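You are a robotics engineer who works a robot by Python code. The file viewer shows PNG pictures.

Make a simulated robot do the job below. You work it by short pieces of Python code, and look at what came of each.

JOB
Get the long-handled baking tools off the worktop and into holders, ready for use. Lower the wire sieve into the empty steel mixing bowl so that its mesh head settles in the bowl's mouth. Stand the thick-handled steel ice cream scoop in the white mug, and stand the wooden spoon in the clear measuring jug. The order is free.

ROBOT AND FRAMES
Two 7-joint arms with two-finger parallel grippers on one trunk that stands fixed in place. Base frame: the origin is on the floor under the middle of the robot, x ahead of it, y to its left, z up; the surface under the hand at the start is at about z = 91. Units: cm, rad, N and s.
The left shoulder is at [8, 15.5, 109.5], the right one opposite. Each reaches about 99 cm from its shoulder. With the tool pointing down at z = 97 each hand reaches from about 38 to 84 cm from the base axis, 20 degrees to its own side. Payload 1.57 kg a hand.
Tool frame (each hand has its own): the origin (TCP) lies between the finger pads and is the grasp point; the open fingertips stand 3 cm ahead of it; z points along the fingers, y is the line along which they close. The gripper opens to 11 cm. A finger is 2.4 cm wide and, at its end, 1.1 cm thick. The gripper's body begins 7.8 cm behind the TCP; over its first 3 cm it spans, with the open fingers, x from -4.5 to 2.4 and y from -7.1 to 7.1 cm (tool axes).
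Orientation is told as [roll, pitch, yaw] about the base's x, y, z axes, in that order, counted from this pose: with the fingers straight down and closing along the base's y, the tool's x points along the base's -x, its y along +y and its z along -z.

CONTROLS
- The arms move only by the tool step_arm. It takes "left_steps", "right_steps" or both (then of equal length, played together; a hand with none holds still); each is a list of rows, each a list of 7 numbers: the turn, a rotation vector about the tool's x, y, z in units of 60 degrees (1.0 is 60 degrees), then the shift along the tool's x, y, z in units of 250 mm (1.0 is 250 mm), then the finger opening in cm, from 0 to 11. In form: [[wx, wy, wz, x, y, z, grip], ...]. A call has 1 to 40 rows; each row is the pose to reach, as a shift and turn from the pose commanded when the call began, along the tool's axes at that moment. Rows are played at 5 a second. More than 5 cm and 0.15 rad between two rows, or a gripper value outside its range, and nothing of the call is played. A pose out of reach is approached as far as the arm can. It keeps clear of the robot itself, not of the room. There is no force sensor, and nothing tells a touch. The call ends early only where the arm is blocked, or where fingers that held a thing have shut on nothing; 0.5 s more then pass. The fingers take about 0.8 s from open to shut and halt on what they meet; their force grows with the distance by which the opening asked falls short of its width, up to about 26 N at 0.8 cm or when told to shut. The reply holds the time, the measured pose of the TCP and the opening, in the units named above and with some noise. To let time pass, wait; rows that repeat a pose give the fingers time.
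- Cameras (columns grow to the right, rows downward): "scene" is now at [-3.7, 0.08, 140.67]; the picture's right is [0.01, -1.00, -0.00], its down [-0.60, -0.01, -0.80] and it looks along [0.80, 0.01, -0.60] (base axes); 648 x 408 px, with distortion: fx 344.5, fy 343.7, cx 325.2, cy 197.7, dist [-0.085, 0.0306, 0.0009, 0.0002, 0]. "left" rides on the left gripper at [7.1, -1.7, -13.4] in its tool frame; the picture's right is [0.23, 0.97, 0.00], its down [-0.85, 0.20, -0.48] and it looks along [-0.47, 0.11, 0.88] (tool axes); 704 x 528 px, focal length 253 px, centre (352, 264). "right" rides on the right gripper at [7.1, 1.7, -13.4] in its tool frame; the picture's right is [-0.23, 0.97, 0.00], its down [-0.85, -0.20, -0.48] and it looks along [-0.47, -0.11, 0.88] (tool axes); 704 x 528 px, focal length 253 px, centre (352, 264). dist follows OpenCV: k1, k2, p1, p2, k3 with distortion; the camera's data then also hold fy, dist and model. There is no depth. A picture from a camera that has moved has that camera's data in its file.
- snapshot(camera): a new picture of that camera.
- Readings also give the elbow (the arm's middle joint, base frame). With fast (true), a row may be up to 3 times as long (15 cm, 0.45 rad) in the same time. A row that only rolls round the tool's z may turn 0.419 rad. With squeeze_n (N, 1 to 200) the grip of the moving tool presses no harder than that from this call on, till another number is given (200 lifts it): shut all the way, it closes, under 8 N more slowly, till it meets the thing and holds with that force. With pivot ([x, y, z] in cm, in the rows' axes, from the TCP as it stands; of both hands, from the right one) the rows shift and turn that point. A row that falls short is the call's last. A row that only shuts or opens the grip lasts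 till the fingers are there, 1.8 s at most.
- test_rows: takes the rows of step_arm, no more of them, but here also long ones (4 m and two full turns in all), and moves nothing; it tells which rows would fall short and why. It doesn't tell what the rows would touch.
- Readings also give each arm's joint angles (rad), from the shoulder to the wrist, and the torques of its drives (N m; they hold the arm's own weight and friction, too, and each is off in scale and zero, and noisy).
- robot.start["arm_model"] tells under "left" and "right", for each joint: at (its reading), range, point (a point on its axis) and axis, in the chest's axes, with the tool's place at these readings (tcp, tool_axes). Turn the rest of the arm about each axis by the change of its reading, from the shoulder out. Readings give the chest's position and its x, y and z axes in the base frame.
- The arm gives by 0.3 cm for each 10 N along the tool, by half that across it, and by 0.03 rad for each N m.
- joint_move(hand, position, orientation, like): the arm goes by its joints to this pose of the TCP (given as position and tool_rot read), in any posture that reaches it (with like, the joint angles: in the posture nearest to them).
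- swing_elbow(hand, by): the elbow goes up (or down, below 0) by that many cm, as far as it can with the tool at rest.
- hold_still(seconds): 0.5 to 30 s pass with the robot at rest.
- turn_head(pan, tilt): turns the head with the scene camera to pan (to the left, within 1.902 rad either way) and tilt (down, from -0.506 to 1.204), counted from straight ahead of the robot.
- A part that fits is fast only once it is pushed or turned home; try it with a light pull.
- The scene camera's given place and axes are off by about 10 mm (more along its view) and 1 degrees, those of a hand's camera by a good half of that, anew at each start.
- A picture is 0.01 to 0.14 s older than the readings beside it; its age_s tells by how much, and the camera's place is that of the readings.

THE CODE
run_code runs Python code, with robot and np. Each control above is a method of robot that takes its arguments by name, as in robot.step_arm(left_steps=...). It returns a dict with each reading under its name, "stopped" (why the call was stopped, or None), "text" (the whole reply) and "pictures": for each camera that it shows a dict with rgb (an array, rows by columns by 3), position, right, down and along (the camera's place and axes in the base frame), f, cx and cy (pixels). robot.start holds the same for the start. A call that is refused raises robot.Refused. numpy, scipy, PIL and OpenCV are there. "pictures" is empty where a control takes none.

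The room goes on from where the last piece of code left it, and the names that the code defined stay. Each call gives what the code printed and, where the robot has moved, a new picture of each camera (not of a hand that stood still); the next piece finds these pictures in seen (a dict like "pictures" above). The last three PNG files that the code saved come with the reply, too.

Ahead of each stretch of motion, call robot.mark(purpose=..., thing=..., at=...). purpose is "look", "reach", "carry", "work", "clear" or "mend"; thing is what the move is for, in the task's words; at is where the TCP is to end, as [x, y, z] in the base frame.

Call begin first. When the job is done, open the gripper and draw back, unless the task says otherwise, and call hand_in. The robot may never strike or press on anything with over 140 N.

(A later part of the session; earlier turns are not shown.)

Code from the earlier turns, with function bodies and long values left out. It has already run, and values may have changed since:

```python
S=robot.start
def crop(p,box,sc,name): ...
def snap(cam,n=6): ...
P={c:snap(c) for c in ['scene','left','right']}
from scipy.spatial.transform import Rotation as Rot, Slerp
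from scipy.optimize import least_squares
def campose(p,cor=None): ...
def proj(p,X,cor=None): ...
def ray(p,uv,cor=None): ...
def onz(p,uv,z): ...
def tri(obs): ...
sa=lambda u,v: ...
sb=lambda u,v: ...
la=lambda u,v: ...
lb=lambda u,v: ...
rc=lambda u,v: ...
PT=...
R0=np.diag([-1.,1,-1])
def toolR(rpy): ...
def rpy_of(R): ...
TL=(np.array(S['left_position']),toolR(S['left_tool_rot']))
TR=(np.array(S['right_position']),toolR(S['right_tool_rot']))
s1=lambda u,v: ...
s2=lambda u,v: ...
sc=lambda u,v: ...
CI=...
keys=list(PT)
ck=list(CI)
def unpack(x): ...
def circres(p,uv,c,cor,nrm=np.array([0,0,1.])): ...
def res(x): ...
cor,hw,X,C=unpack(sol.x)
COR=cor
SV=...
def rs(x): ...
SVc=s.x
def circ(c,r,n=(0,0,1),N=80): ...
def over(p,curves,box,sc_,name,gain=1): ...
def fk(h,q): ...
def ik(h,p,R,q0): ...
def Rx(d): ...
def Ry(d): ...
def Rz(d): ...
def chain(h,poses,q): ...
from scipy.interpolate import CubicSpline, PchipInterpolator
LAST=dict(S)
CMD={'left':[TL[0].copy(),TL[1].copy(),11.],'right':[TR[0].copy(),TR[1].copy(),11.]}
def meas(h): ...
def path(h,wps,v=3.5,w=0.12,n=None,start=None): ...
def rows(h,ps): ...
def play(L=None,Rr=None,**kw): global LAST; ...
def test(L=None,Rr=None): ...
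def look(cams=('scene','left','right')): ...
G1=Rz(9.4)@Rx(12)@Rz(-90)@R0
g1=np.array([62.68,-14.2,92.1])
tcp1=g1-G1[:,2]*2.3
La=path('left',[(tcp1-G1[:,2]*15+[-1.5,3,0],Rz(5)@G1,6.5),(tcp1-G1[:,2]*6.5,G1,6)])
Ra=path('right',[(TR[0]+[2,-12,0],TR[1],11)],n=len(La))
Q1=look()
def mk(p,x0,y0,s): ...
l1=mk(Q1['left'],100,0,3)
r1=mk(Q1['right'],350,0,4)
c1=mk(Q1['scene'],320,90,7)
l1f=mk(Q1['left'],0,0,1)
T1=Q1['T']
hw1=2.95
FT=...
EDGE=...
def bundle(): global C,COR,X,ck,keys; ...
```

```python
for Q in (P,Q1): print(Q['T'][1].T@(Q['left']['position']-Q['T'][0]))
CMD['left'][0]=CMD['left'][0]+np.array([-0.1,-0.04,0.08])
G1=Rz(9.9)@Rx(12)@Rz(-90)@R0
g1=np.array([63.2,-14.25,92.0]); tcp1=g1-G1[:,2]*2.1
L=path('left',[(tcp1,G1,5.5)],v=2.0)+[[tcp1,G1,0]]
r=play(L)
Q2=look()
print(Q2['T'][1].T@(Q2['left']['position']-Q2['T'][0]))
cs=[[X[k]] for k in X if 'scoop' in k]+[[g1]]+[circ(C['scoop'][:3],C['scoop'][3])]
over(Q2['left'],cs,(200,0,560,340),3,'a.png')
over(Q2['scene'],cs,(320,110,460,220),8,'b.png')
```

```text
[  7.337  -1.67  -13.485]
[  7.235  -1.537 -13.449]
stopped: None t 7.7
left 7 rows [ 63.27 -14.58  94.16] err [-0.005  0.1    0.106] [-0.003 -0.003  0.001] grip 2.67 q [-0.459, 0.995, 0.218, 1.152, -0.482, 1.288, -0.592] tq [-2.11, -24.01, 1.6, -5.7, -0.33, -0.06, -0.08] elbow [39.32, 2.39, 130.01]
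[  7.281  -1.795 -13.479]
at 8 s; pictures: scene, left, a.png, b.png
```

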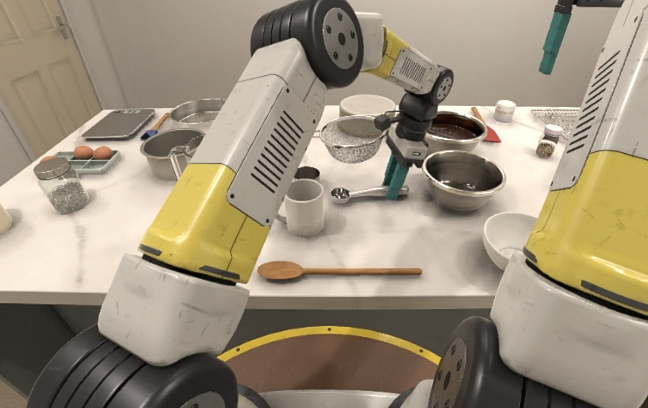

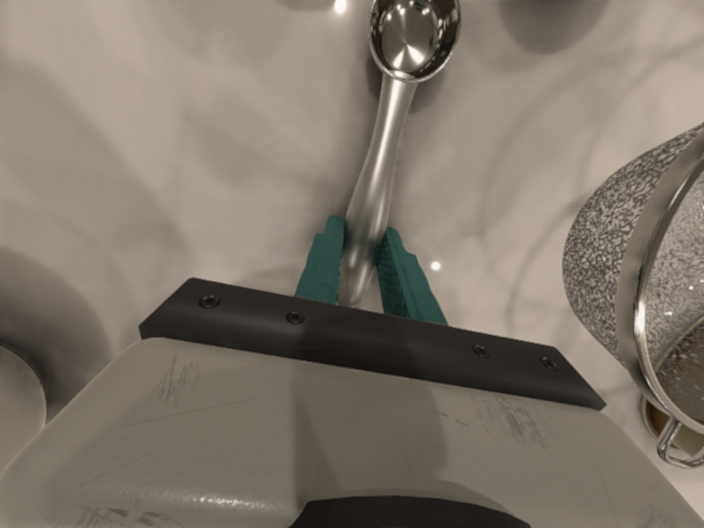

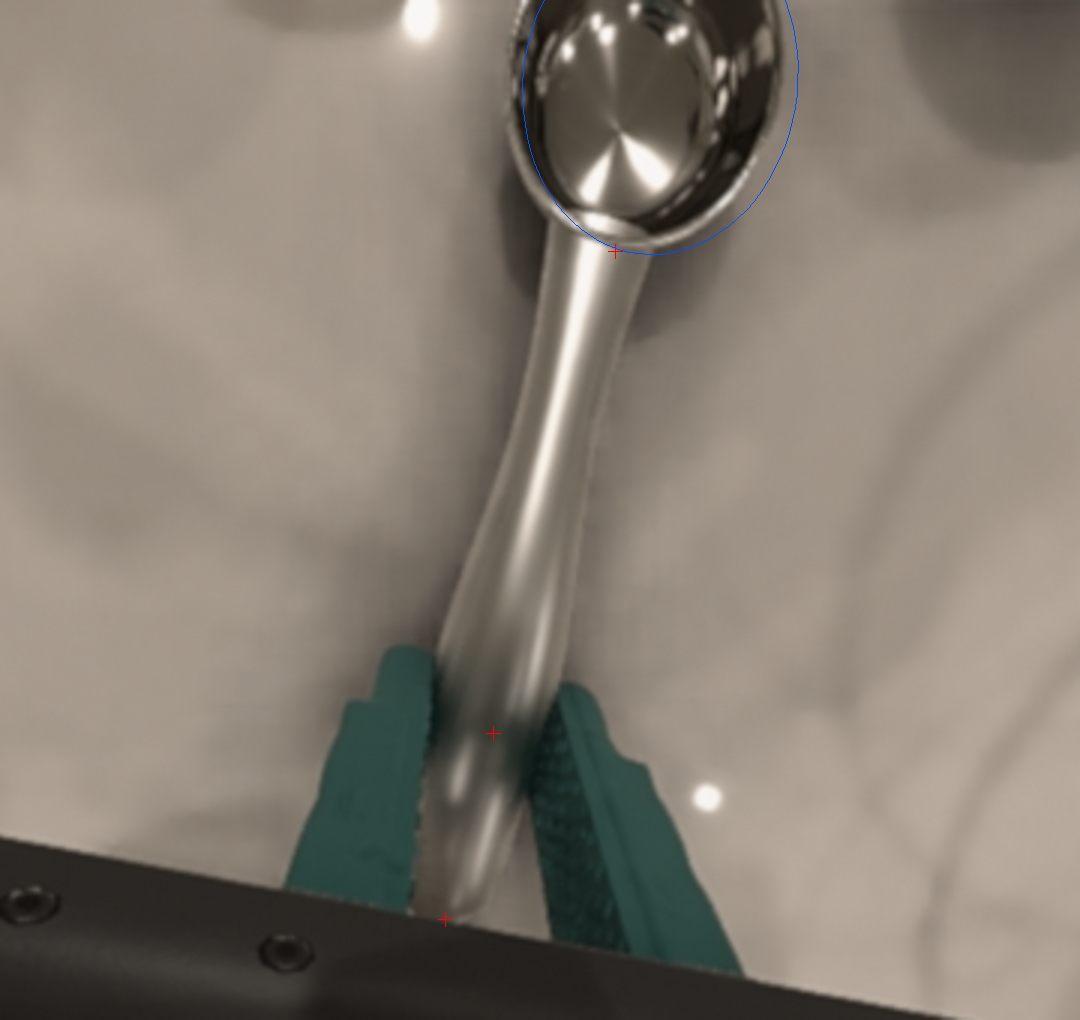

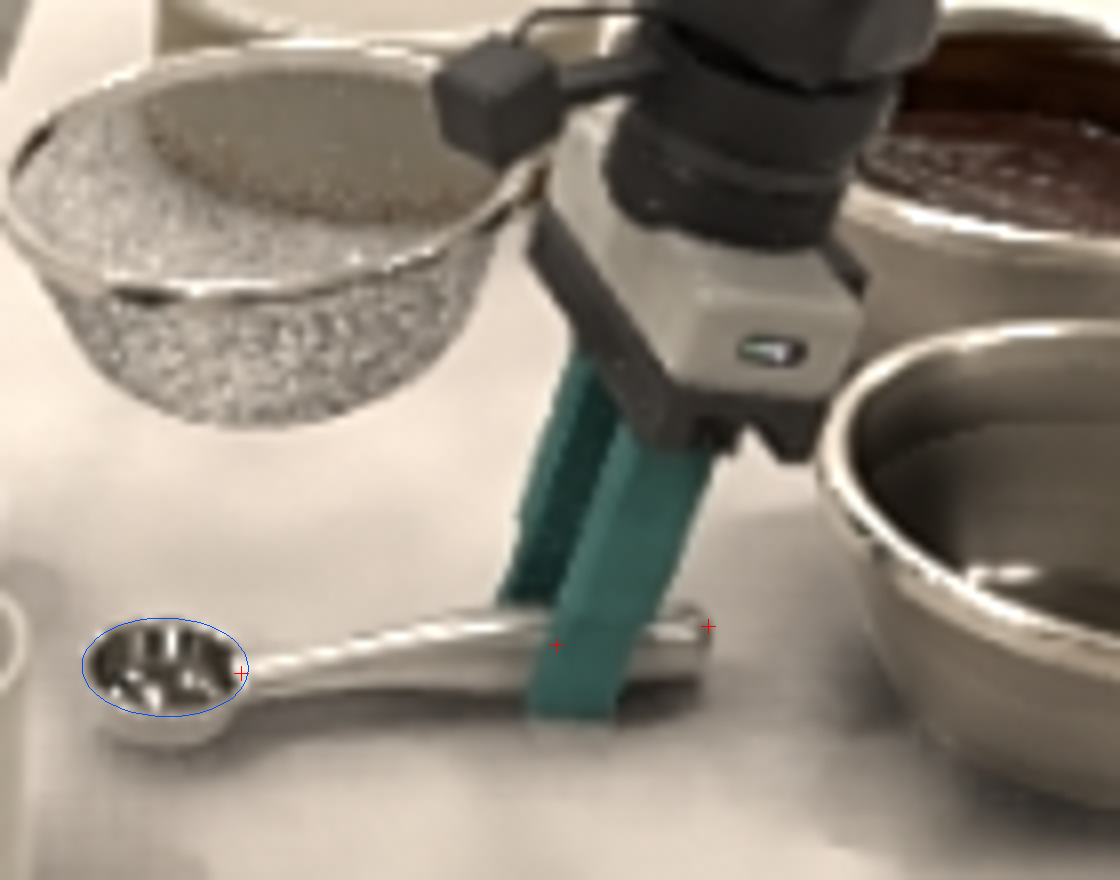

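```python
hd=G1.T@(np.array([60.88,-2.6,92.73])-tcp1); he=G1.T@(X['scoop_end']+[.1,0,0]-tcp1); hn=G1.T@[0,0,1]
AZ=-55; dl=np.array([np.cos(np.radians(AZ)),np.sin(np.radians(AZ)),0])
MUG=np.r_[C['mug'][:2],0]
def scoop_pose(c,z,th,g=0):
    R=Rz(AZ+90)@Rx(-(90-th))@Rx(12)@Rz(-90)@R0
    return (MUG+dl*c+[0,0,z]-R@hd,R,g)
e=scoop_pose(-0.3,104.3,18)
L=path('left',[(tcp1+[-.3,.8,5],Rz(9.9)@Rx(8)@Rz(-90)@R0,0),(np.array([59.5,-7.5,111.]),Rz(20)@Rx(-22)@Rz(-90)@R0,0),e],v=3,w=.11)
for p,R,g in L: print(p,p+R@hd,np.linalg.norm((p+R@hd-MUG)[:2]).round(1))
test(L+path('left',[scoop_pose(-1.6,94,28)],start=L[-1]))
```

```text
[ 63.25  -14.582  95.018] [60.858 -2.514 93.584] 11.7
[ 63.15  -14.31   96.935] [60.764 -2.279 95.207] 11.4
[ 62.897 -13.697  99.765] [60.519 -1.775 97.393] 10.9
[ 62.443 -12.782 102.485] [59.91  -1.124 99.152] 10.1
[ 61.825 -11.643 105.04 ] [ 59.019  -0.444 100.554] 8.9
[ 61.159 -10.454 107.209] [ 58.079   0.147 101.592] 7.8
[ 60.465  -9.226 109.056] [ 57.155   0.662 102.369] 6.8
[ 59.734  -7.923 110.6  ] [ 56.262   1.145 102.91 ] 5.8
[ 58.949  -6.501 111.86 ] [ 55.413   1.659 103.238] 4.8
[ 58.121  -5.008 113.051] [ 54.636   2.18  103.585] 3.9
[ 57.255  -3.454 114.137] [ 53.935   2.717 103.923] 3.0
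[ 56.355  -1.844 115.065] [ 53.306   3.279 104.208] 2.2
[ 55.421  -0.18  115.785] [ 52.741   3.879 104.394] 1.4
[ 54.453   1.539 116.252] [ 52.23    4.528 104.44 ] 0.6
[ 53.789   2.716 116.399] [ 51.913   4.993 104.37 ] 0.0
[ 53.452   3.314 116.419] [ 51.76    5.237 104.3  ] 0.3
22 every row is in reach
at 8 s; pictures: scene
```

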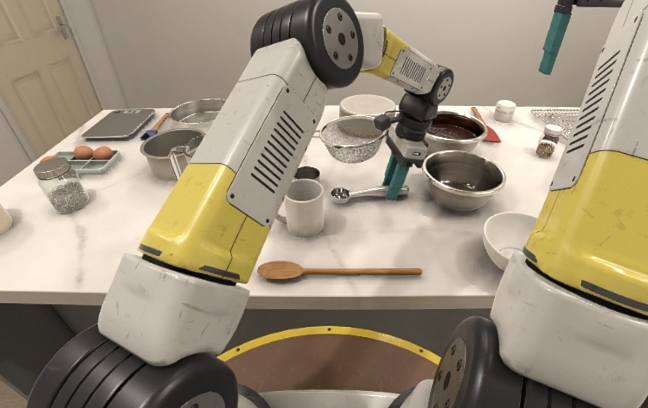

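```python
e=scoop_pose(-0.3,104.5,18)
L=path('left',[(tcp1+[-.2,.5,6],Rz(9.9)@Rx(9)@Rz(-90)@R0,0),(np.array([60,-8.3,114.5]),Rz(20)@Rx(-22)@Rz(-90)@R0,0),e],v=3,w=.11)
print(min(np.hypot(np.linalg.norm((p+R@hd-MUG)[:2])-3.8,(p+R@hd)[2]-100.1)-2.4 for p,R,g in L))
robot.mark(purpose='carry',thing='steel ice cream scoop',at=[float(a) for a in scoop_pose(-1.6,94,28)[0]])
r=play(L)
Q3=look()
def scoop_cs():
    p,R,_=CMD['left']
    return [circ(p+R@hd,2.4,R@hn),[p+R@he],circ(C['mug'][:3],C['mug'][3]),circ(MUG+[0,0,91.3],3.3)]
over(Q3['left'],scoop_cs(),(250,0,600,300),3,'a.png')
over(Q3['scene'],scoop_cs(),(230,80,390,250),6,'b.png')
over(Q3['right'],scoop_cs(),(554,0,704,200),5,'c.png')
```

```text
2.883546179293204
stopped: None t 12.2
left 17 rows [ 53.56   3.29 116.65] err [ 0.108 -0.024  0.031] [ 0.002 -0.003  0.001] grip 2.67 q [0.639, 0.0, 0.578, 2.262, 1.312, 0.735, -2.054] tq [-0.2, -9.35, 1.33, -7.09, 0.56, 0.49, -0.1] elbow [11.85, 21.94, 148.19]
at 12 s; pictures: scene, left, a.png, b.png, c.png
```

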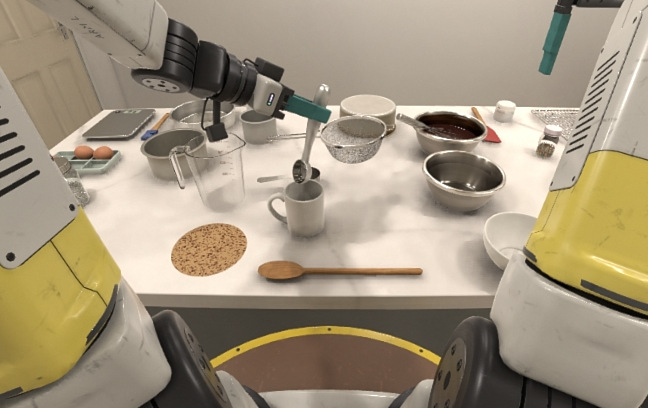

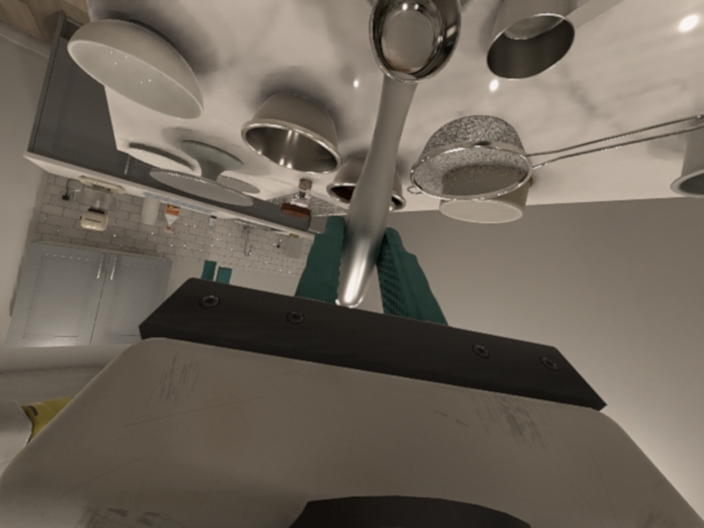

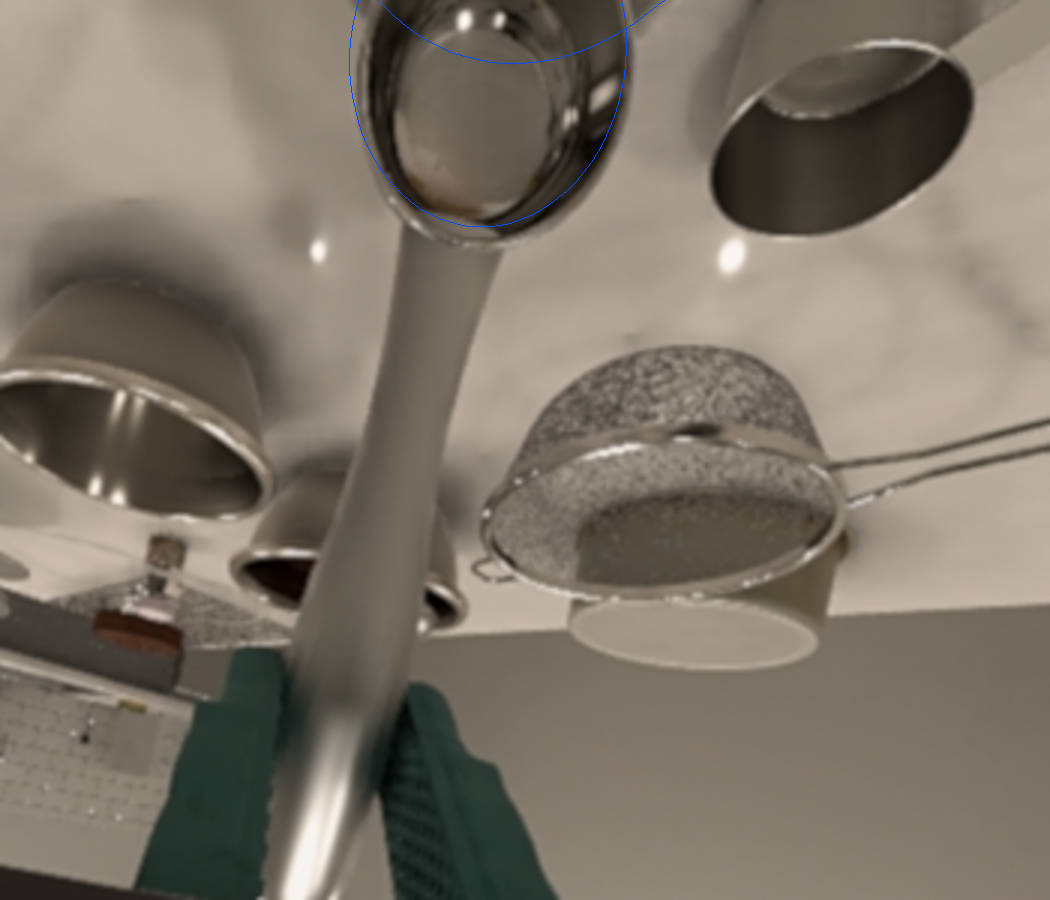

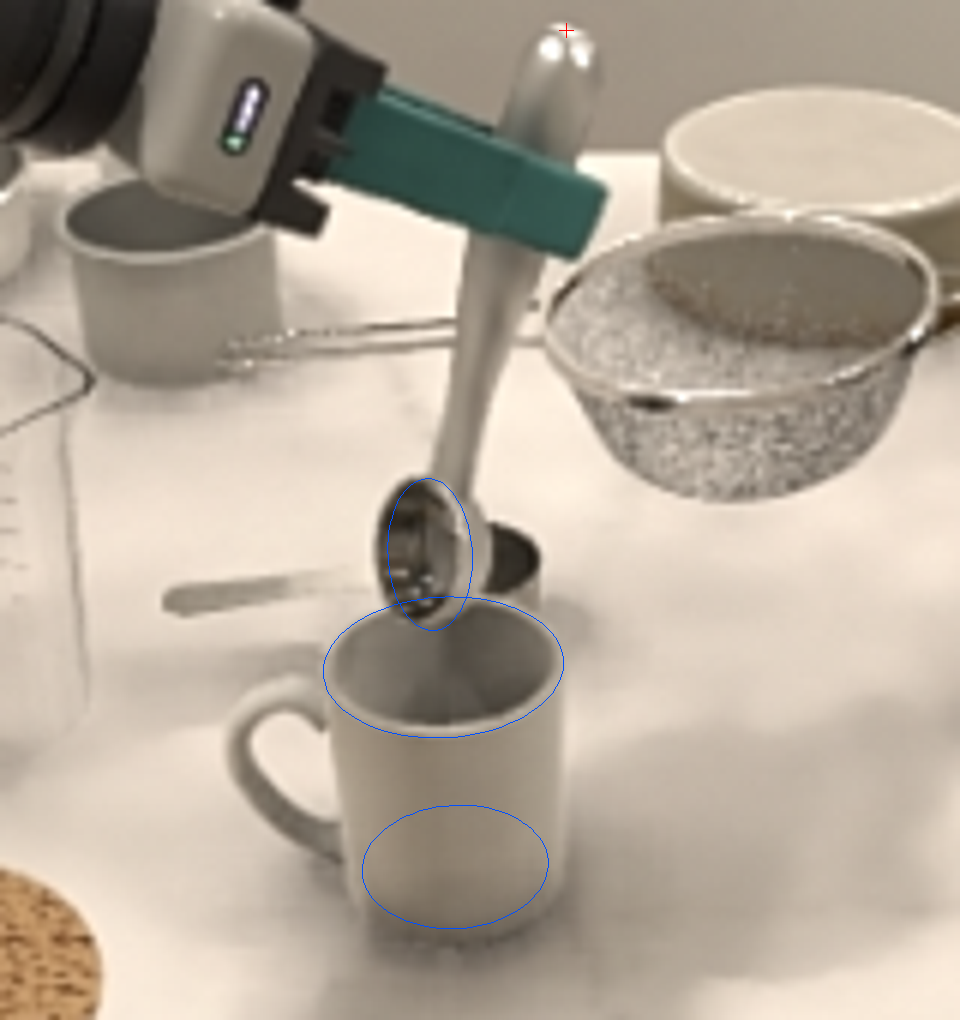

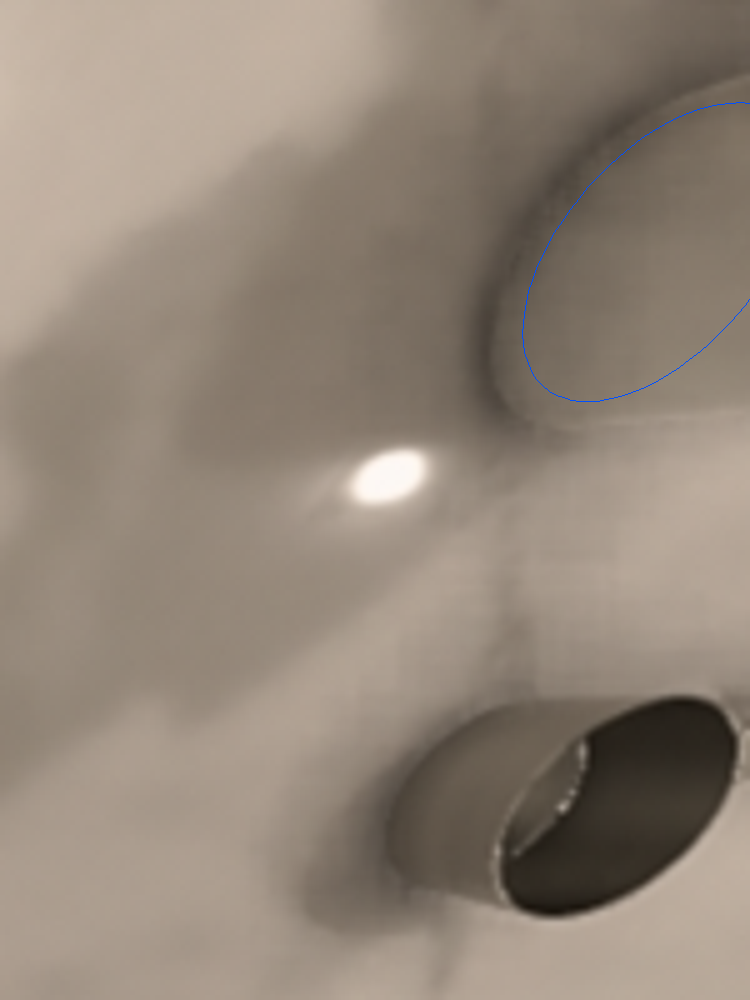

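```python
l3=mk(Q3['left'],250,0,3); c3=mk(Q3['scene'],230,80,6)
obs=[l3(357,70),l3(385,185),l3(480,247),l3(580,200),l3(634,60),l3(364,5),c3(376,545),c3(415,477),c3(390,600),c3(425,625),c3(390,493),c3(459,545)]
p,R,_=CMD['left']
s=least_squares(lambda x:np.r_[[circres(a,uv,np.r_[p+R@x[:3],x[3]],COR,R@hn) for a,uv in obs],(x[:3]-hd)/.5],np.r_[hd,2.4]); print(hd,s.x,s.fun.round(1), R@(s.x[:3]-hd))
print(tri([sa(402,284),rc(1088,1092),l3(833,466)]),tri([sa(402,255),rc(1070,1160),l3(850,505)]))
```

```text
[11.768 -0.282  3.855] [11.509 -0.153  3.508  2.409] [-1.  -0.1  1.1 -0.3 -0.3  0.6  0.7 -1.4  0.8  0.8 -0.1 -1.  -0.5  0.3 -0.7] [0.008 0.214 0.397]
(array([80.138,  2.579, 97.718]), [array([ 0.1, -0.6]), array([0.8, 0.6]), array([-0.3, -2.4])]) (array([83.898,  2.522, 97.737]), [array([ 0.7, -1.1]), array([1.3, 0.5]), array([ 0.7, -3.4])])
at 12 s; pictures: none, as the robot has not moved
```

```python
hd=np.array([11.6,-0.18,3.52])
L=path('left',[scoop_pose(-0.9,99,19),scoop_pose(-1.6,93.9,25)],v=1.6,w=.06)
r=play(L)
Q4=look(('scene','left'))
over(Q4['left'],scoop_cs(),(250,0,704,300),3,'a.png')
over(Q4['scene'],scoop_cs(),(230,100,390,250),6,'b.png')
```

```text
stopped: None t 14.7
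left 10 rows [ 53.68   3.02 105.42] err [0.126 0.03  0.137] [-0.001  0.003  0.005] grip 2.67 q [0.616, 0.237, 0.623, 2.353, 1.463, 0.471, -2.36] tq [-0.42, -11.68, 1.91, -4.38, 0.05, 0.51, -0.08] elbow [19.33, 26.67, 145.53]
at 15 s; pictures: scene, left, a.png, b.png
```

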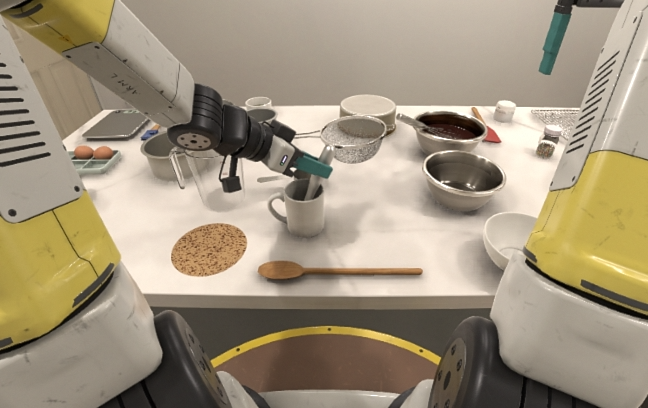

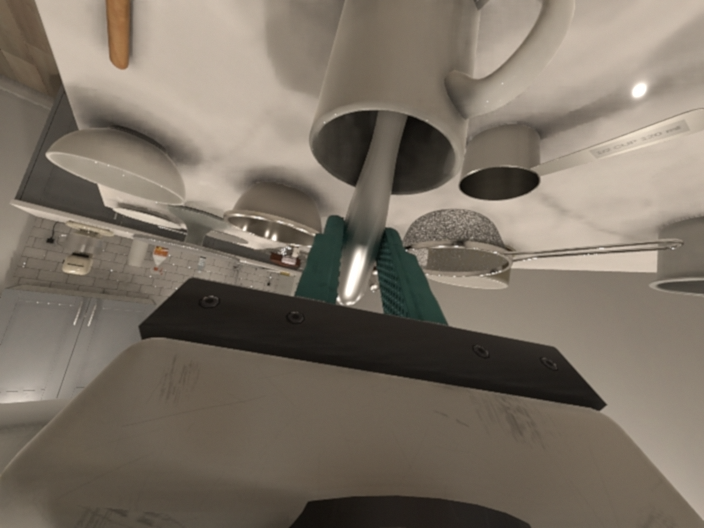

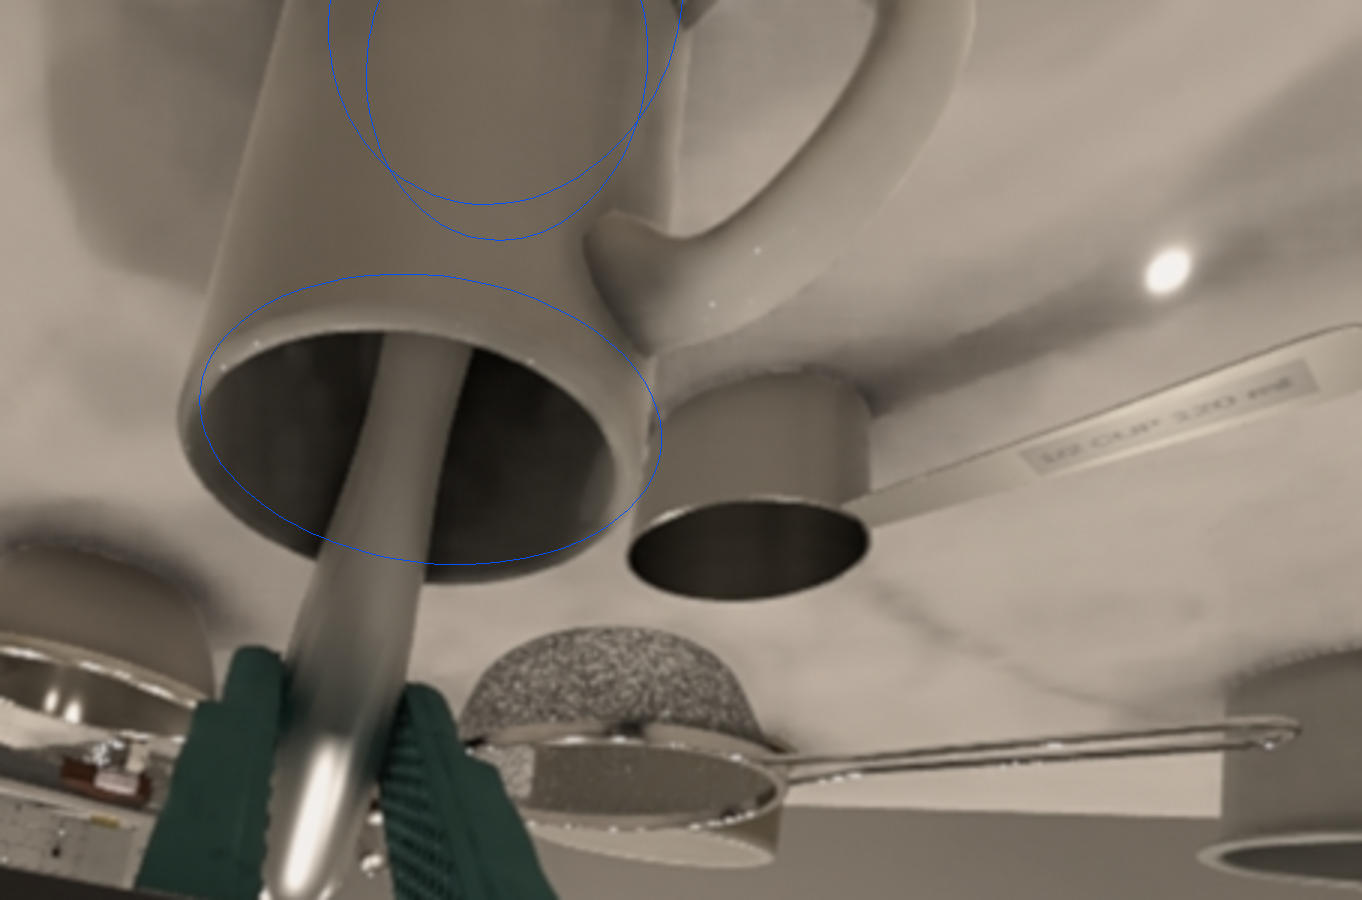

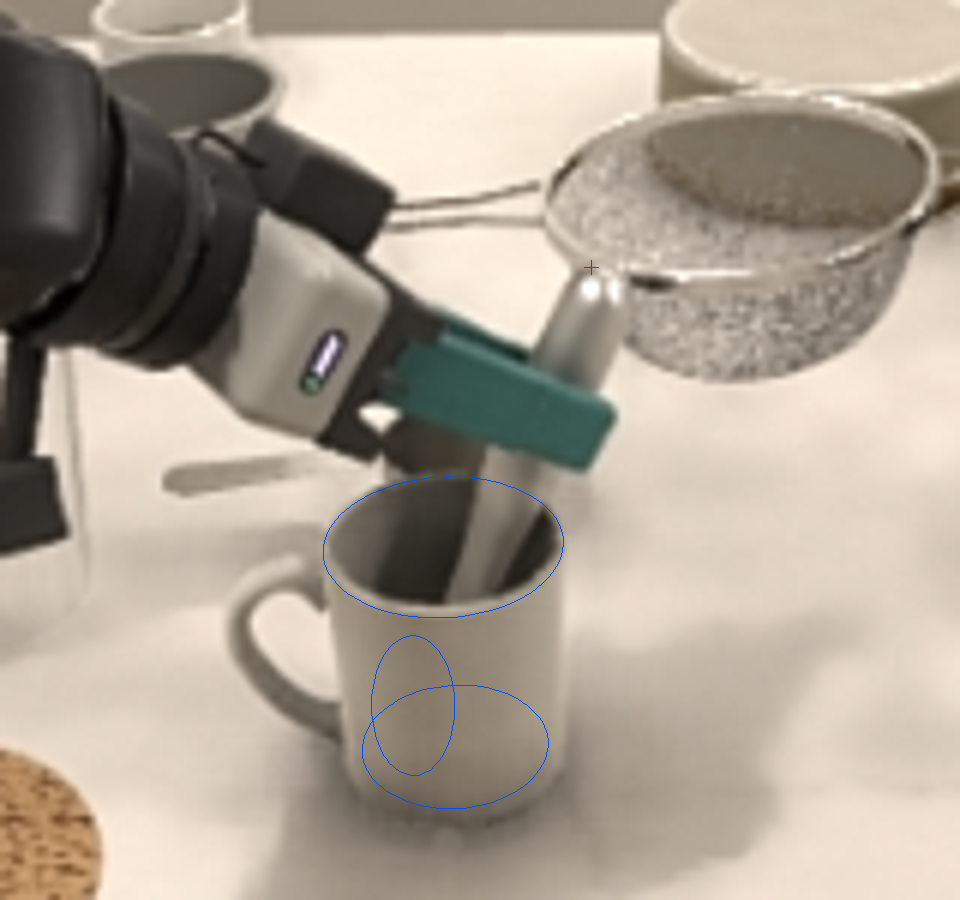

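```python
p,R,_=CMD['left']; back=p-R[:,2]*6+[0,0,1]
robot.mark(purpose='clear',thing='steel ice cream scoop',at=[float(a) for a in back])
L=[[p,R,3.2],[p,R,5.5]]+path('left',[(back,R,5.5)],v=2.5,start=[p,R,5.5])
r=play(L)
Q5=look(('scene','left'))
crop(Q5['left'],(290,40,704,290),3.5,'a.png')
crop(Q5['scene'],(230,100,390,250),6,'b.png')
```

```text
stopped: None t 17.3
left 7 rows [ 50.74   7.   109.89] err [-0.065  0.085 -0.003] [-0.001 -0.004 -0.002] grip 5.5 q [0.7, 0.042, 0.55, 2.361, 1.243, 0.688, -2.154] tq [0.1, -9.18, 0.96, -5.56, 0.23, 0.56, -0.07] elbow [13.32, 23.36, 147.87]
at 17 s; pictures: scene, left, a.png, b.png
```

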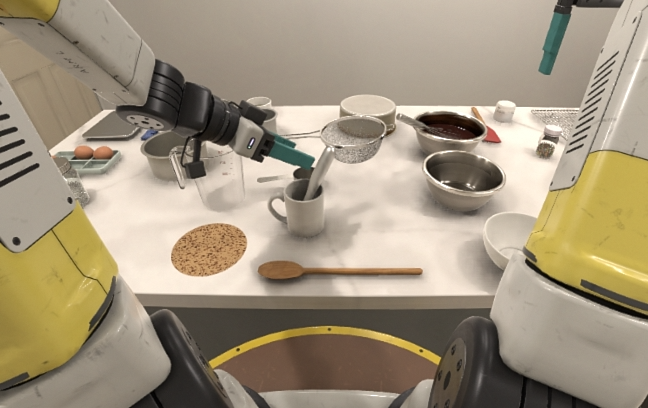

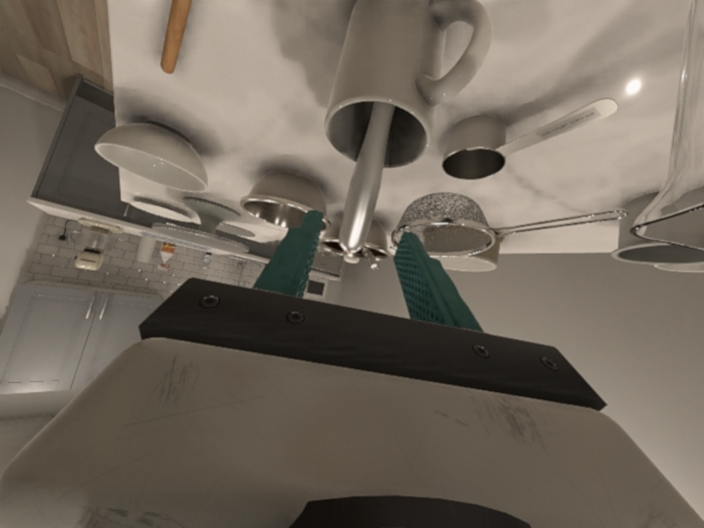

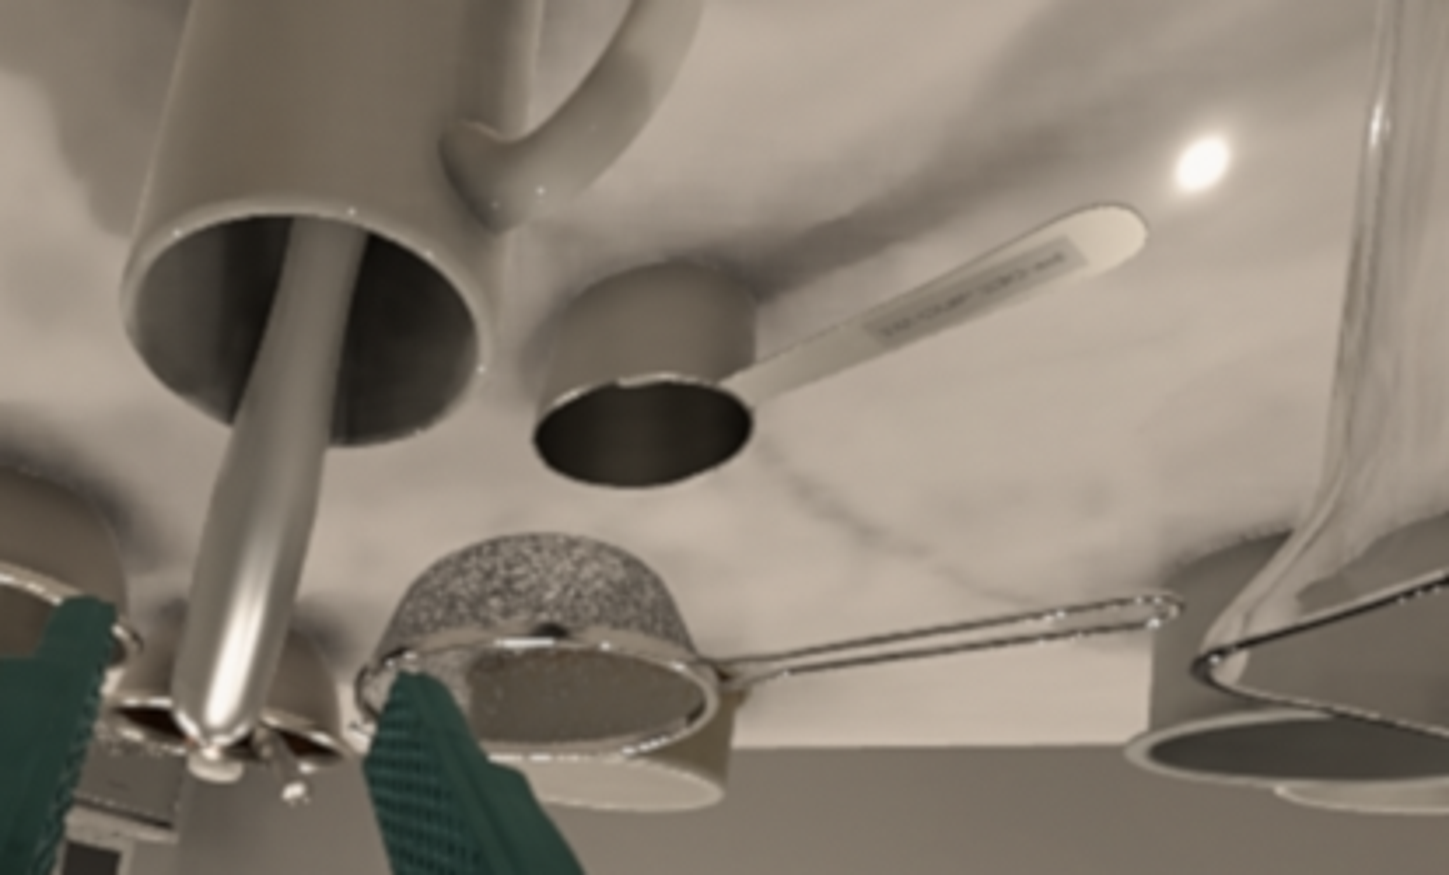

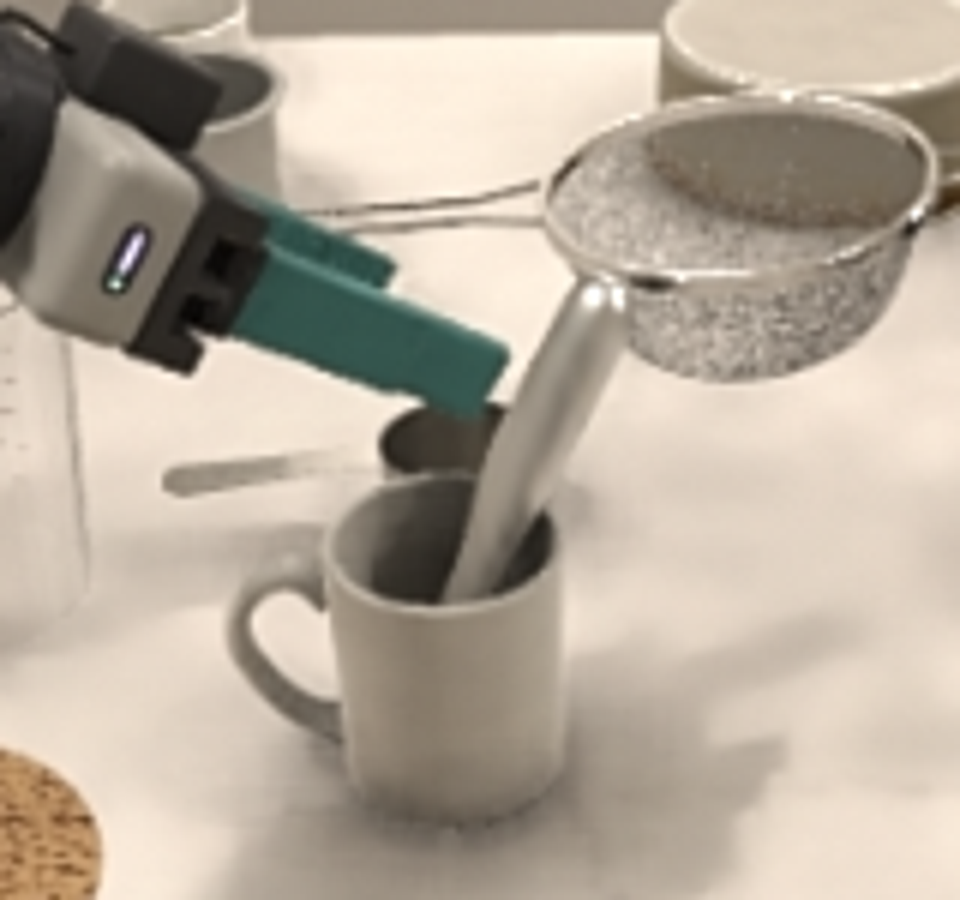

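```python
l4=mk(Q4['left'],250,0,3); l5=mk(Q5['left'],290,40,3.5); l4f=mk(Q4['left'],0,0,1); l5f=mk(Q5['left'],0,0,1); l1s=mk(Q1['left'],490,50,4); c5=mk(Q5['scene'],230,100,6)
CI['mug']+=[l5(121,300),l5(350,447),l5(490,345),l5(180,398),l5(450,420),l4(178,415),l4(450,584),l4(250,525),l4(590,548)]
CI['bowl']+=[l3(276,480),l3(190,521),l3(60,492),l3(40,364),l3(180,393)]
PT['sieve_end']+=[l4(1298,727),l5(1183,606)]; PT['sieve_w1']+=[l3(833,466)]; PT['sieve_w2']+=[l3(850,505)]
PT['spoon_end']+=[l4f(121,69.5),l5f(167,73)]
PT['spout']=[sb(476,216),la(841,990),l5(1200,668)]
EDGE+=[l5f(108,10),l5f(113,100),l4f(36,10),l4f(70,108)]
bundle()
SV+=[l1s(850,102),l1s(600,172),l1s(430,297),l1s(305,470),l1s(233,750),l1s(265,950),l1s(400,1110),l1s(600,1153),l1s(840,1092),l3(485,527),l3(540,468),l3(680,440),l3(800,468),l3(840,510),l3(790,570),l3(660,597),l3(540,582)]
s=least_squares(rs,SVc,loss='soft_l1'); print(s.x,np.round(s.fun,1)); SVc=s.x
n=np.array([SVc[4],SVc[5],1]); n/=np.linalg.norm(n)
def onpl(p,uv,c,n):
    o,d=ray(p,uv); return o+d*((c-o)@n)/(d@n)
for o in [l1s(340,1205),l1s(435,1240),rc(1155,1093),rc(1150,1125),rc(1380,1033),rc(1370,1078)]: print(onpl(*o,SVc[:3],n))
print('whisk',tri([sa(786,180),(P['right'],np.array([400+305/4,100+815/4])),l1s(490,1432)]))
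print('scoop top',tri([c5(603,277),l5(215,748)]))
```

```text
87.16424929421935 {'scene': array([ 0.869,  0.502,  0.985,  0.007, -0.011,  0.004]), 'left': array([-0.826,  0.343, -0.164, -0.01 ,  0.   , -0.006]), 'right': array([-0.678, -0.494,  0.251, -0.007,  0.   , -0.008])} 1.1199058375671533 edge [33.64  90.787]
{'spoon_end': array([ 38.735, -17.104,  91.85 ]), 'spoon_tip': array([38.557, 12.799, 91.793]), 'spoon_neck': array([38.632,  4.456, 91.856]), 'scoop_end': array([ 63.815, -18.855,  92.39 ]), 'scoop_neck': array([61.382, -4.775, 92.511]), 'bowl_bot': array([ 62.492, -30.577,  91.06 ]), 'sieve_end': array([81.779, 17.442, 96.447]), 'sieve_w1': array([80.155,  2.744, 97.816]), 'sieve_w2': array([83.922,  2.597, 97.9  ]), 'spout': array([ 62.301,  18.007, 105.283])}
{'bowl': array([ 62.671, -30.464,  98.192,   9.404]), 'mug': array([ 51.649,   4.906, 100.563,   3.95 ]), 'jug': array([ 61.713,  25.109, 105.377,   5.864]), 'scoop': array([60.999, -2.529, 93.016,  2.409])}
[ 1.4  0.8  1.   0.6 -0.9  0.4 -2.5  1.  -0.3 -1.5  0.  -0.9 -2.1 -1.5  0.5 -1.   0.  -1.3  0.1  0.2 -0.9  0.2  0.2  1.7  0.9 -5.6  2.5 -0.1 -2.6  0.8 -0.1
  0.3 -0.   0.2  0.  -0.3  0.  -0.2 -0.  -0.6 -0.8  1.6  0.2 -0.5  1.4 -1.3  0.  -0.2  0.1 -0.1  1.  -0.3 -0.2 -0.1  0.6 -0.1 -0.8 -0.1  0.1 -0.9 -2.5 -0.4
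 -0.   0.6  0.4 -1.1 -0.7 -0.6 -0.2  0.1  0.4 -0.3 -0.3  0.8 -1.1  0.4  0.4 -0.1 -1.2  0.6  0.1  1.2  0.2 -0.1 -0.   0.6 -0.   0.7  0.4 -1.4  0.3  0.1  0.1
 -1.1  0.3 -0.8  0.3  0.3  0.4 -0.1  0.3 -0.5 -0.3 -0.2  0.2  2.   0.7 -0.5  0.2 -0.3  0.3  0.9  0.3 -0.1  0.7 -0.5 -0.7 -0.3  0.6  1.3  0.2 -2.5 -0.6  3.2
  3.3  0.3 -0.4  0.6  1.1 -3.2  1.6 -0.9 -1.5 -3.9 -0.1  1.5  1.2 -0.6 -0.4  0.   1.2 -0.7  1.1 -1.7  0.6  5.6 -0.1  2.9  0.6  0.1  0.1  1.6  1.5 -1.4  0.7
 -0.9 -0.2 -0.3 -1.  -0.3 -1.   1.5 -0.4 -0.6 -0.4 -1.   1.3  3.3  0.4 -0.1 -0.  -0.8 -0.3 -0.2  0.6 -0.9 -0.3  0.2  0.   0.5  0.7  1.   0.  -1.2  1.4 -0.3
  0.8 -1.5 -1.4 -1.6  0.5  1.1 -0.6  0.4  0.2 -1.1  0.6 -0.6 -0.7  1.2 -1.2  2.3  0.6  2.   2.1 -0.2 -0.3 -0.1 -0.5  1.   0.3  0.6  1.2 -0.1 -1.  -3.4 -1.8]
[81.918 -6.208 99.099  8.839 -0.021  0.104] [-0.3 -0.2 -0.  -0.6 -0.4 -0.9 -0.9 -0.5  0.5  0.4  0.7  0.5  1.   0.2 -1.3  0.8  0.2 -1.  -1.  -0.9  1.   1.1 -0.9  1.9  0.   0.4 -0.1 -1.8 -0.5  0.9 -0.4
  1.8 -0.1  1.   0.6 -2.  -0.9  0.6 -0.5 -0.7]
[ 80.805 -17.064 100.202]
[ 83.044 -17.031 100.246]
[80.793  5.685 97.841]
[82.584  5.818 97.864]
[80.465 15.883 96.775]
[82.932 16.168 96.797]
whisk (array([ 77.12 , -17.207, 105.415]), [array([ 2.4, -1.2]), array([1.5, 1.3]), array([ -7.2, -14.5])])
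scoop top (array([ 55.775,  -0.253, 108.179]), [array([-0.1, -0.7]), array([-0.4, -1.3])])
at 17 s; pictures: none, as the robot has not moved
```

```python
g2=np.array([81.7,7.5,97.6])
for lean in (4,6):
    G2=Ry(-lean)@Rx(-6)@Rz(-90)@R0; tcp2=g2-G2[:,2]*1.3
    Gp=Ry(-7)@Rx(-6)@Rz(-90)@R0; pre=g2-Gp[:,2]*6
    L=path('left',[((53,8.5,115),Rz(30)@Rx(-46)@Rz(-90)@R0,5.5),((70,8.5,115),Rz(10)@Ry(-5)@Rx(-19)@Rz(-90)@R0,5.5),(pre,Gp,5.5)])
    test(L+path('left',[(tcp2,G2,5)],start=L[-1]))
for p,R,g in L: print(p,p+R@[0,-3.5,3],p+R@[10,-1.7,-13])
```

```text
18 every row is in reach
18 every row is in reach
[ 51.034   7.243 110.952] [ 49.467   3.319 109.108] [ 40.4    19.845 111.091]
[ 51.619   7.891 113.039] [ 49.908   4.067 111.117] [ 41.337  20.761 113.779]
[ 53.376   8.5   115.   ] [ 51.373   4.933 112.875] [ 43.908  21.837 117.094]
[ 56.154   8.5   115.   ] [ 53.865   5.281 112.623] [ 47.65   22.163 118.591]
[ 59.406   8.5   115.   ] [ 56.867   5.676 112.387] [ 51.9    22.293 120.032]
[ 62.801   8.5   115.   ] [ 60.056   6.092 112.186] [ 56.258  22.225 121.38 ]
[ 66.196   8.5   115.   ] [ 63.293   6.513 112.021] [ 60.535  21.987 122.612]
[ 69.591   8.5   115.   ] [ 66.579   6.927 111.884] [ 64.692  21.604 123.728]
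[ 72.836   8.473 114.182] [ 69.764   7.285 110.957] [ 68.531  21.099 123.876]
[ 75.45    8.404 112.037] [ 72.347   7.522 108.745] [ 71.586  20.588 122.453]
[ 77.563   8.318 109.385] [ 74.447   7.673 106.051] [ 74.019  20.136 120.324]
[ 79.367   8.224 106.512] [ 76.249   7.766 103.148] [ 76.06   19.748 117.833]
[ 80.455   8.16  104.528] [ 77.341   7.803 101.148] [ 77.269  19.528 116.039]
[ 80.973   8.127 103.523] [ 77.862   7.814 100.135] [ 77.837  19.431 115.11 ]
at 17 s; pictures: scene
```

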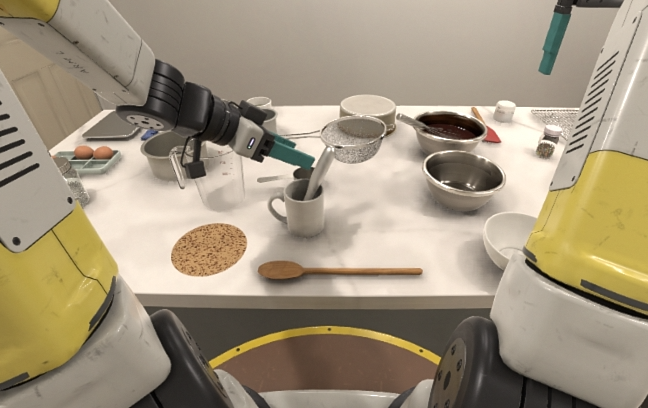

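```python
L=path('left',[((53.5,8.5,114),Rz(30)@Rx(-46)@Rz(-90)@R0,5.5),((63,8.8,116),Rz(18)@Ry(-3)@Rx(-30)@Rz(-90)@R0,5.5),((76,8.5,111.5),Rz(4)@Ry(-6)@Rx(-12)@Rz(-90)@R0,5.5),(pre,Gp,5.5)])
robot.mark(purpose='reach',thing='wire sieve',at=[float(a) for a in tcp2])
r=play(L)
Q6=look()
n=np.array([SVc[4],SVc[5],1]); n/=np.linalg.norm(n)
cs=[[X[k]] for k in X if 'sieve' in k]+[[g2],circ(SVc[:3],SVc[3],n)]
over(Q6['left'],cs,(150,0,600,340),3,'a.png')
over(Q6['right'],cs,(520,170,704,330),7,'b.png')
```

```text
stopped: None t 20.6
left 14 rows [ 81.02   8.13 103.58] err [0.047 0.003 0.057] [-0.001 -0.002  0.003] grip 5.5 q [-0.003, 1.011, 0.321, 0.705, -0.353, 1.34, -1.36] tq [-2.13, -28.49, 1.95, -5.66, -0.32, -0.38, 0.05] elbow [43.2, 16.98, 127.11]
at 21 s; pictures: scene, left, a.png, b.png
```

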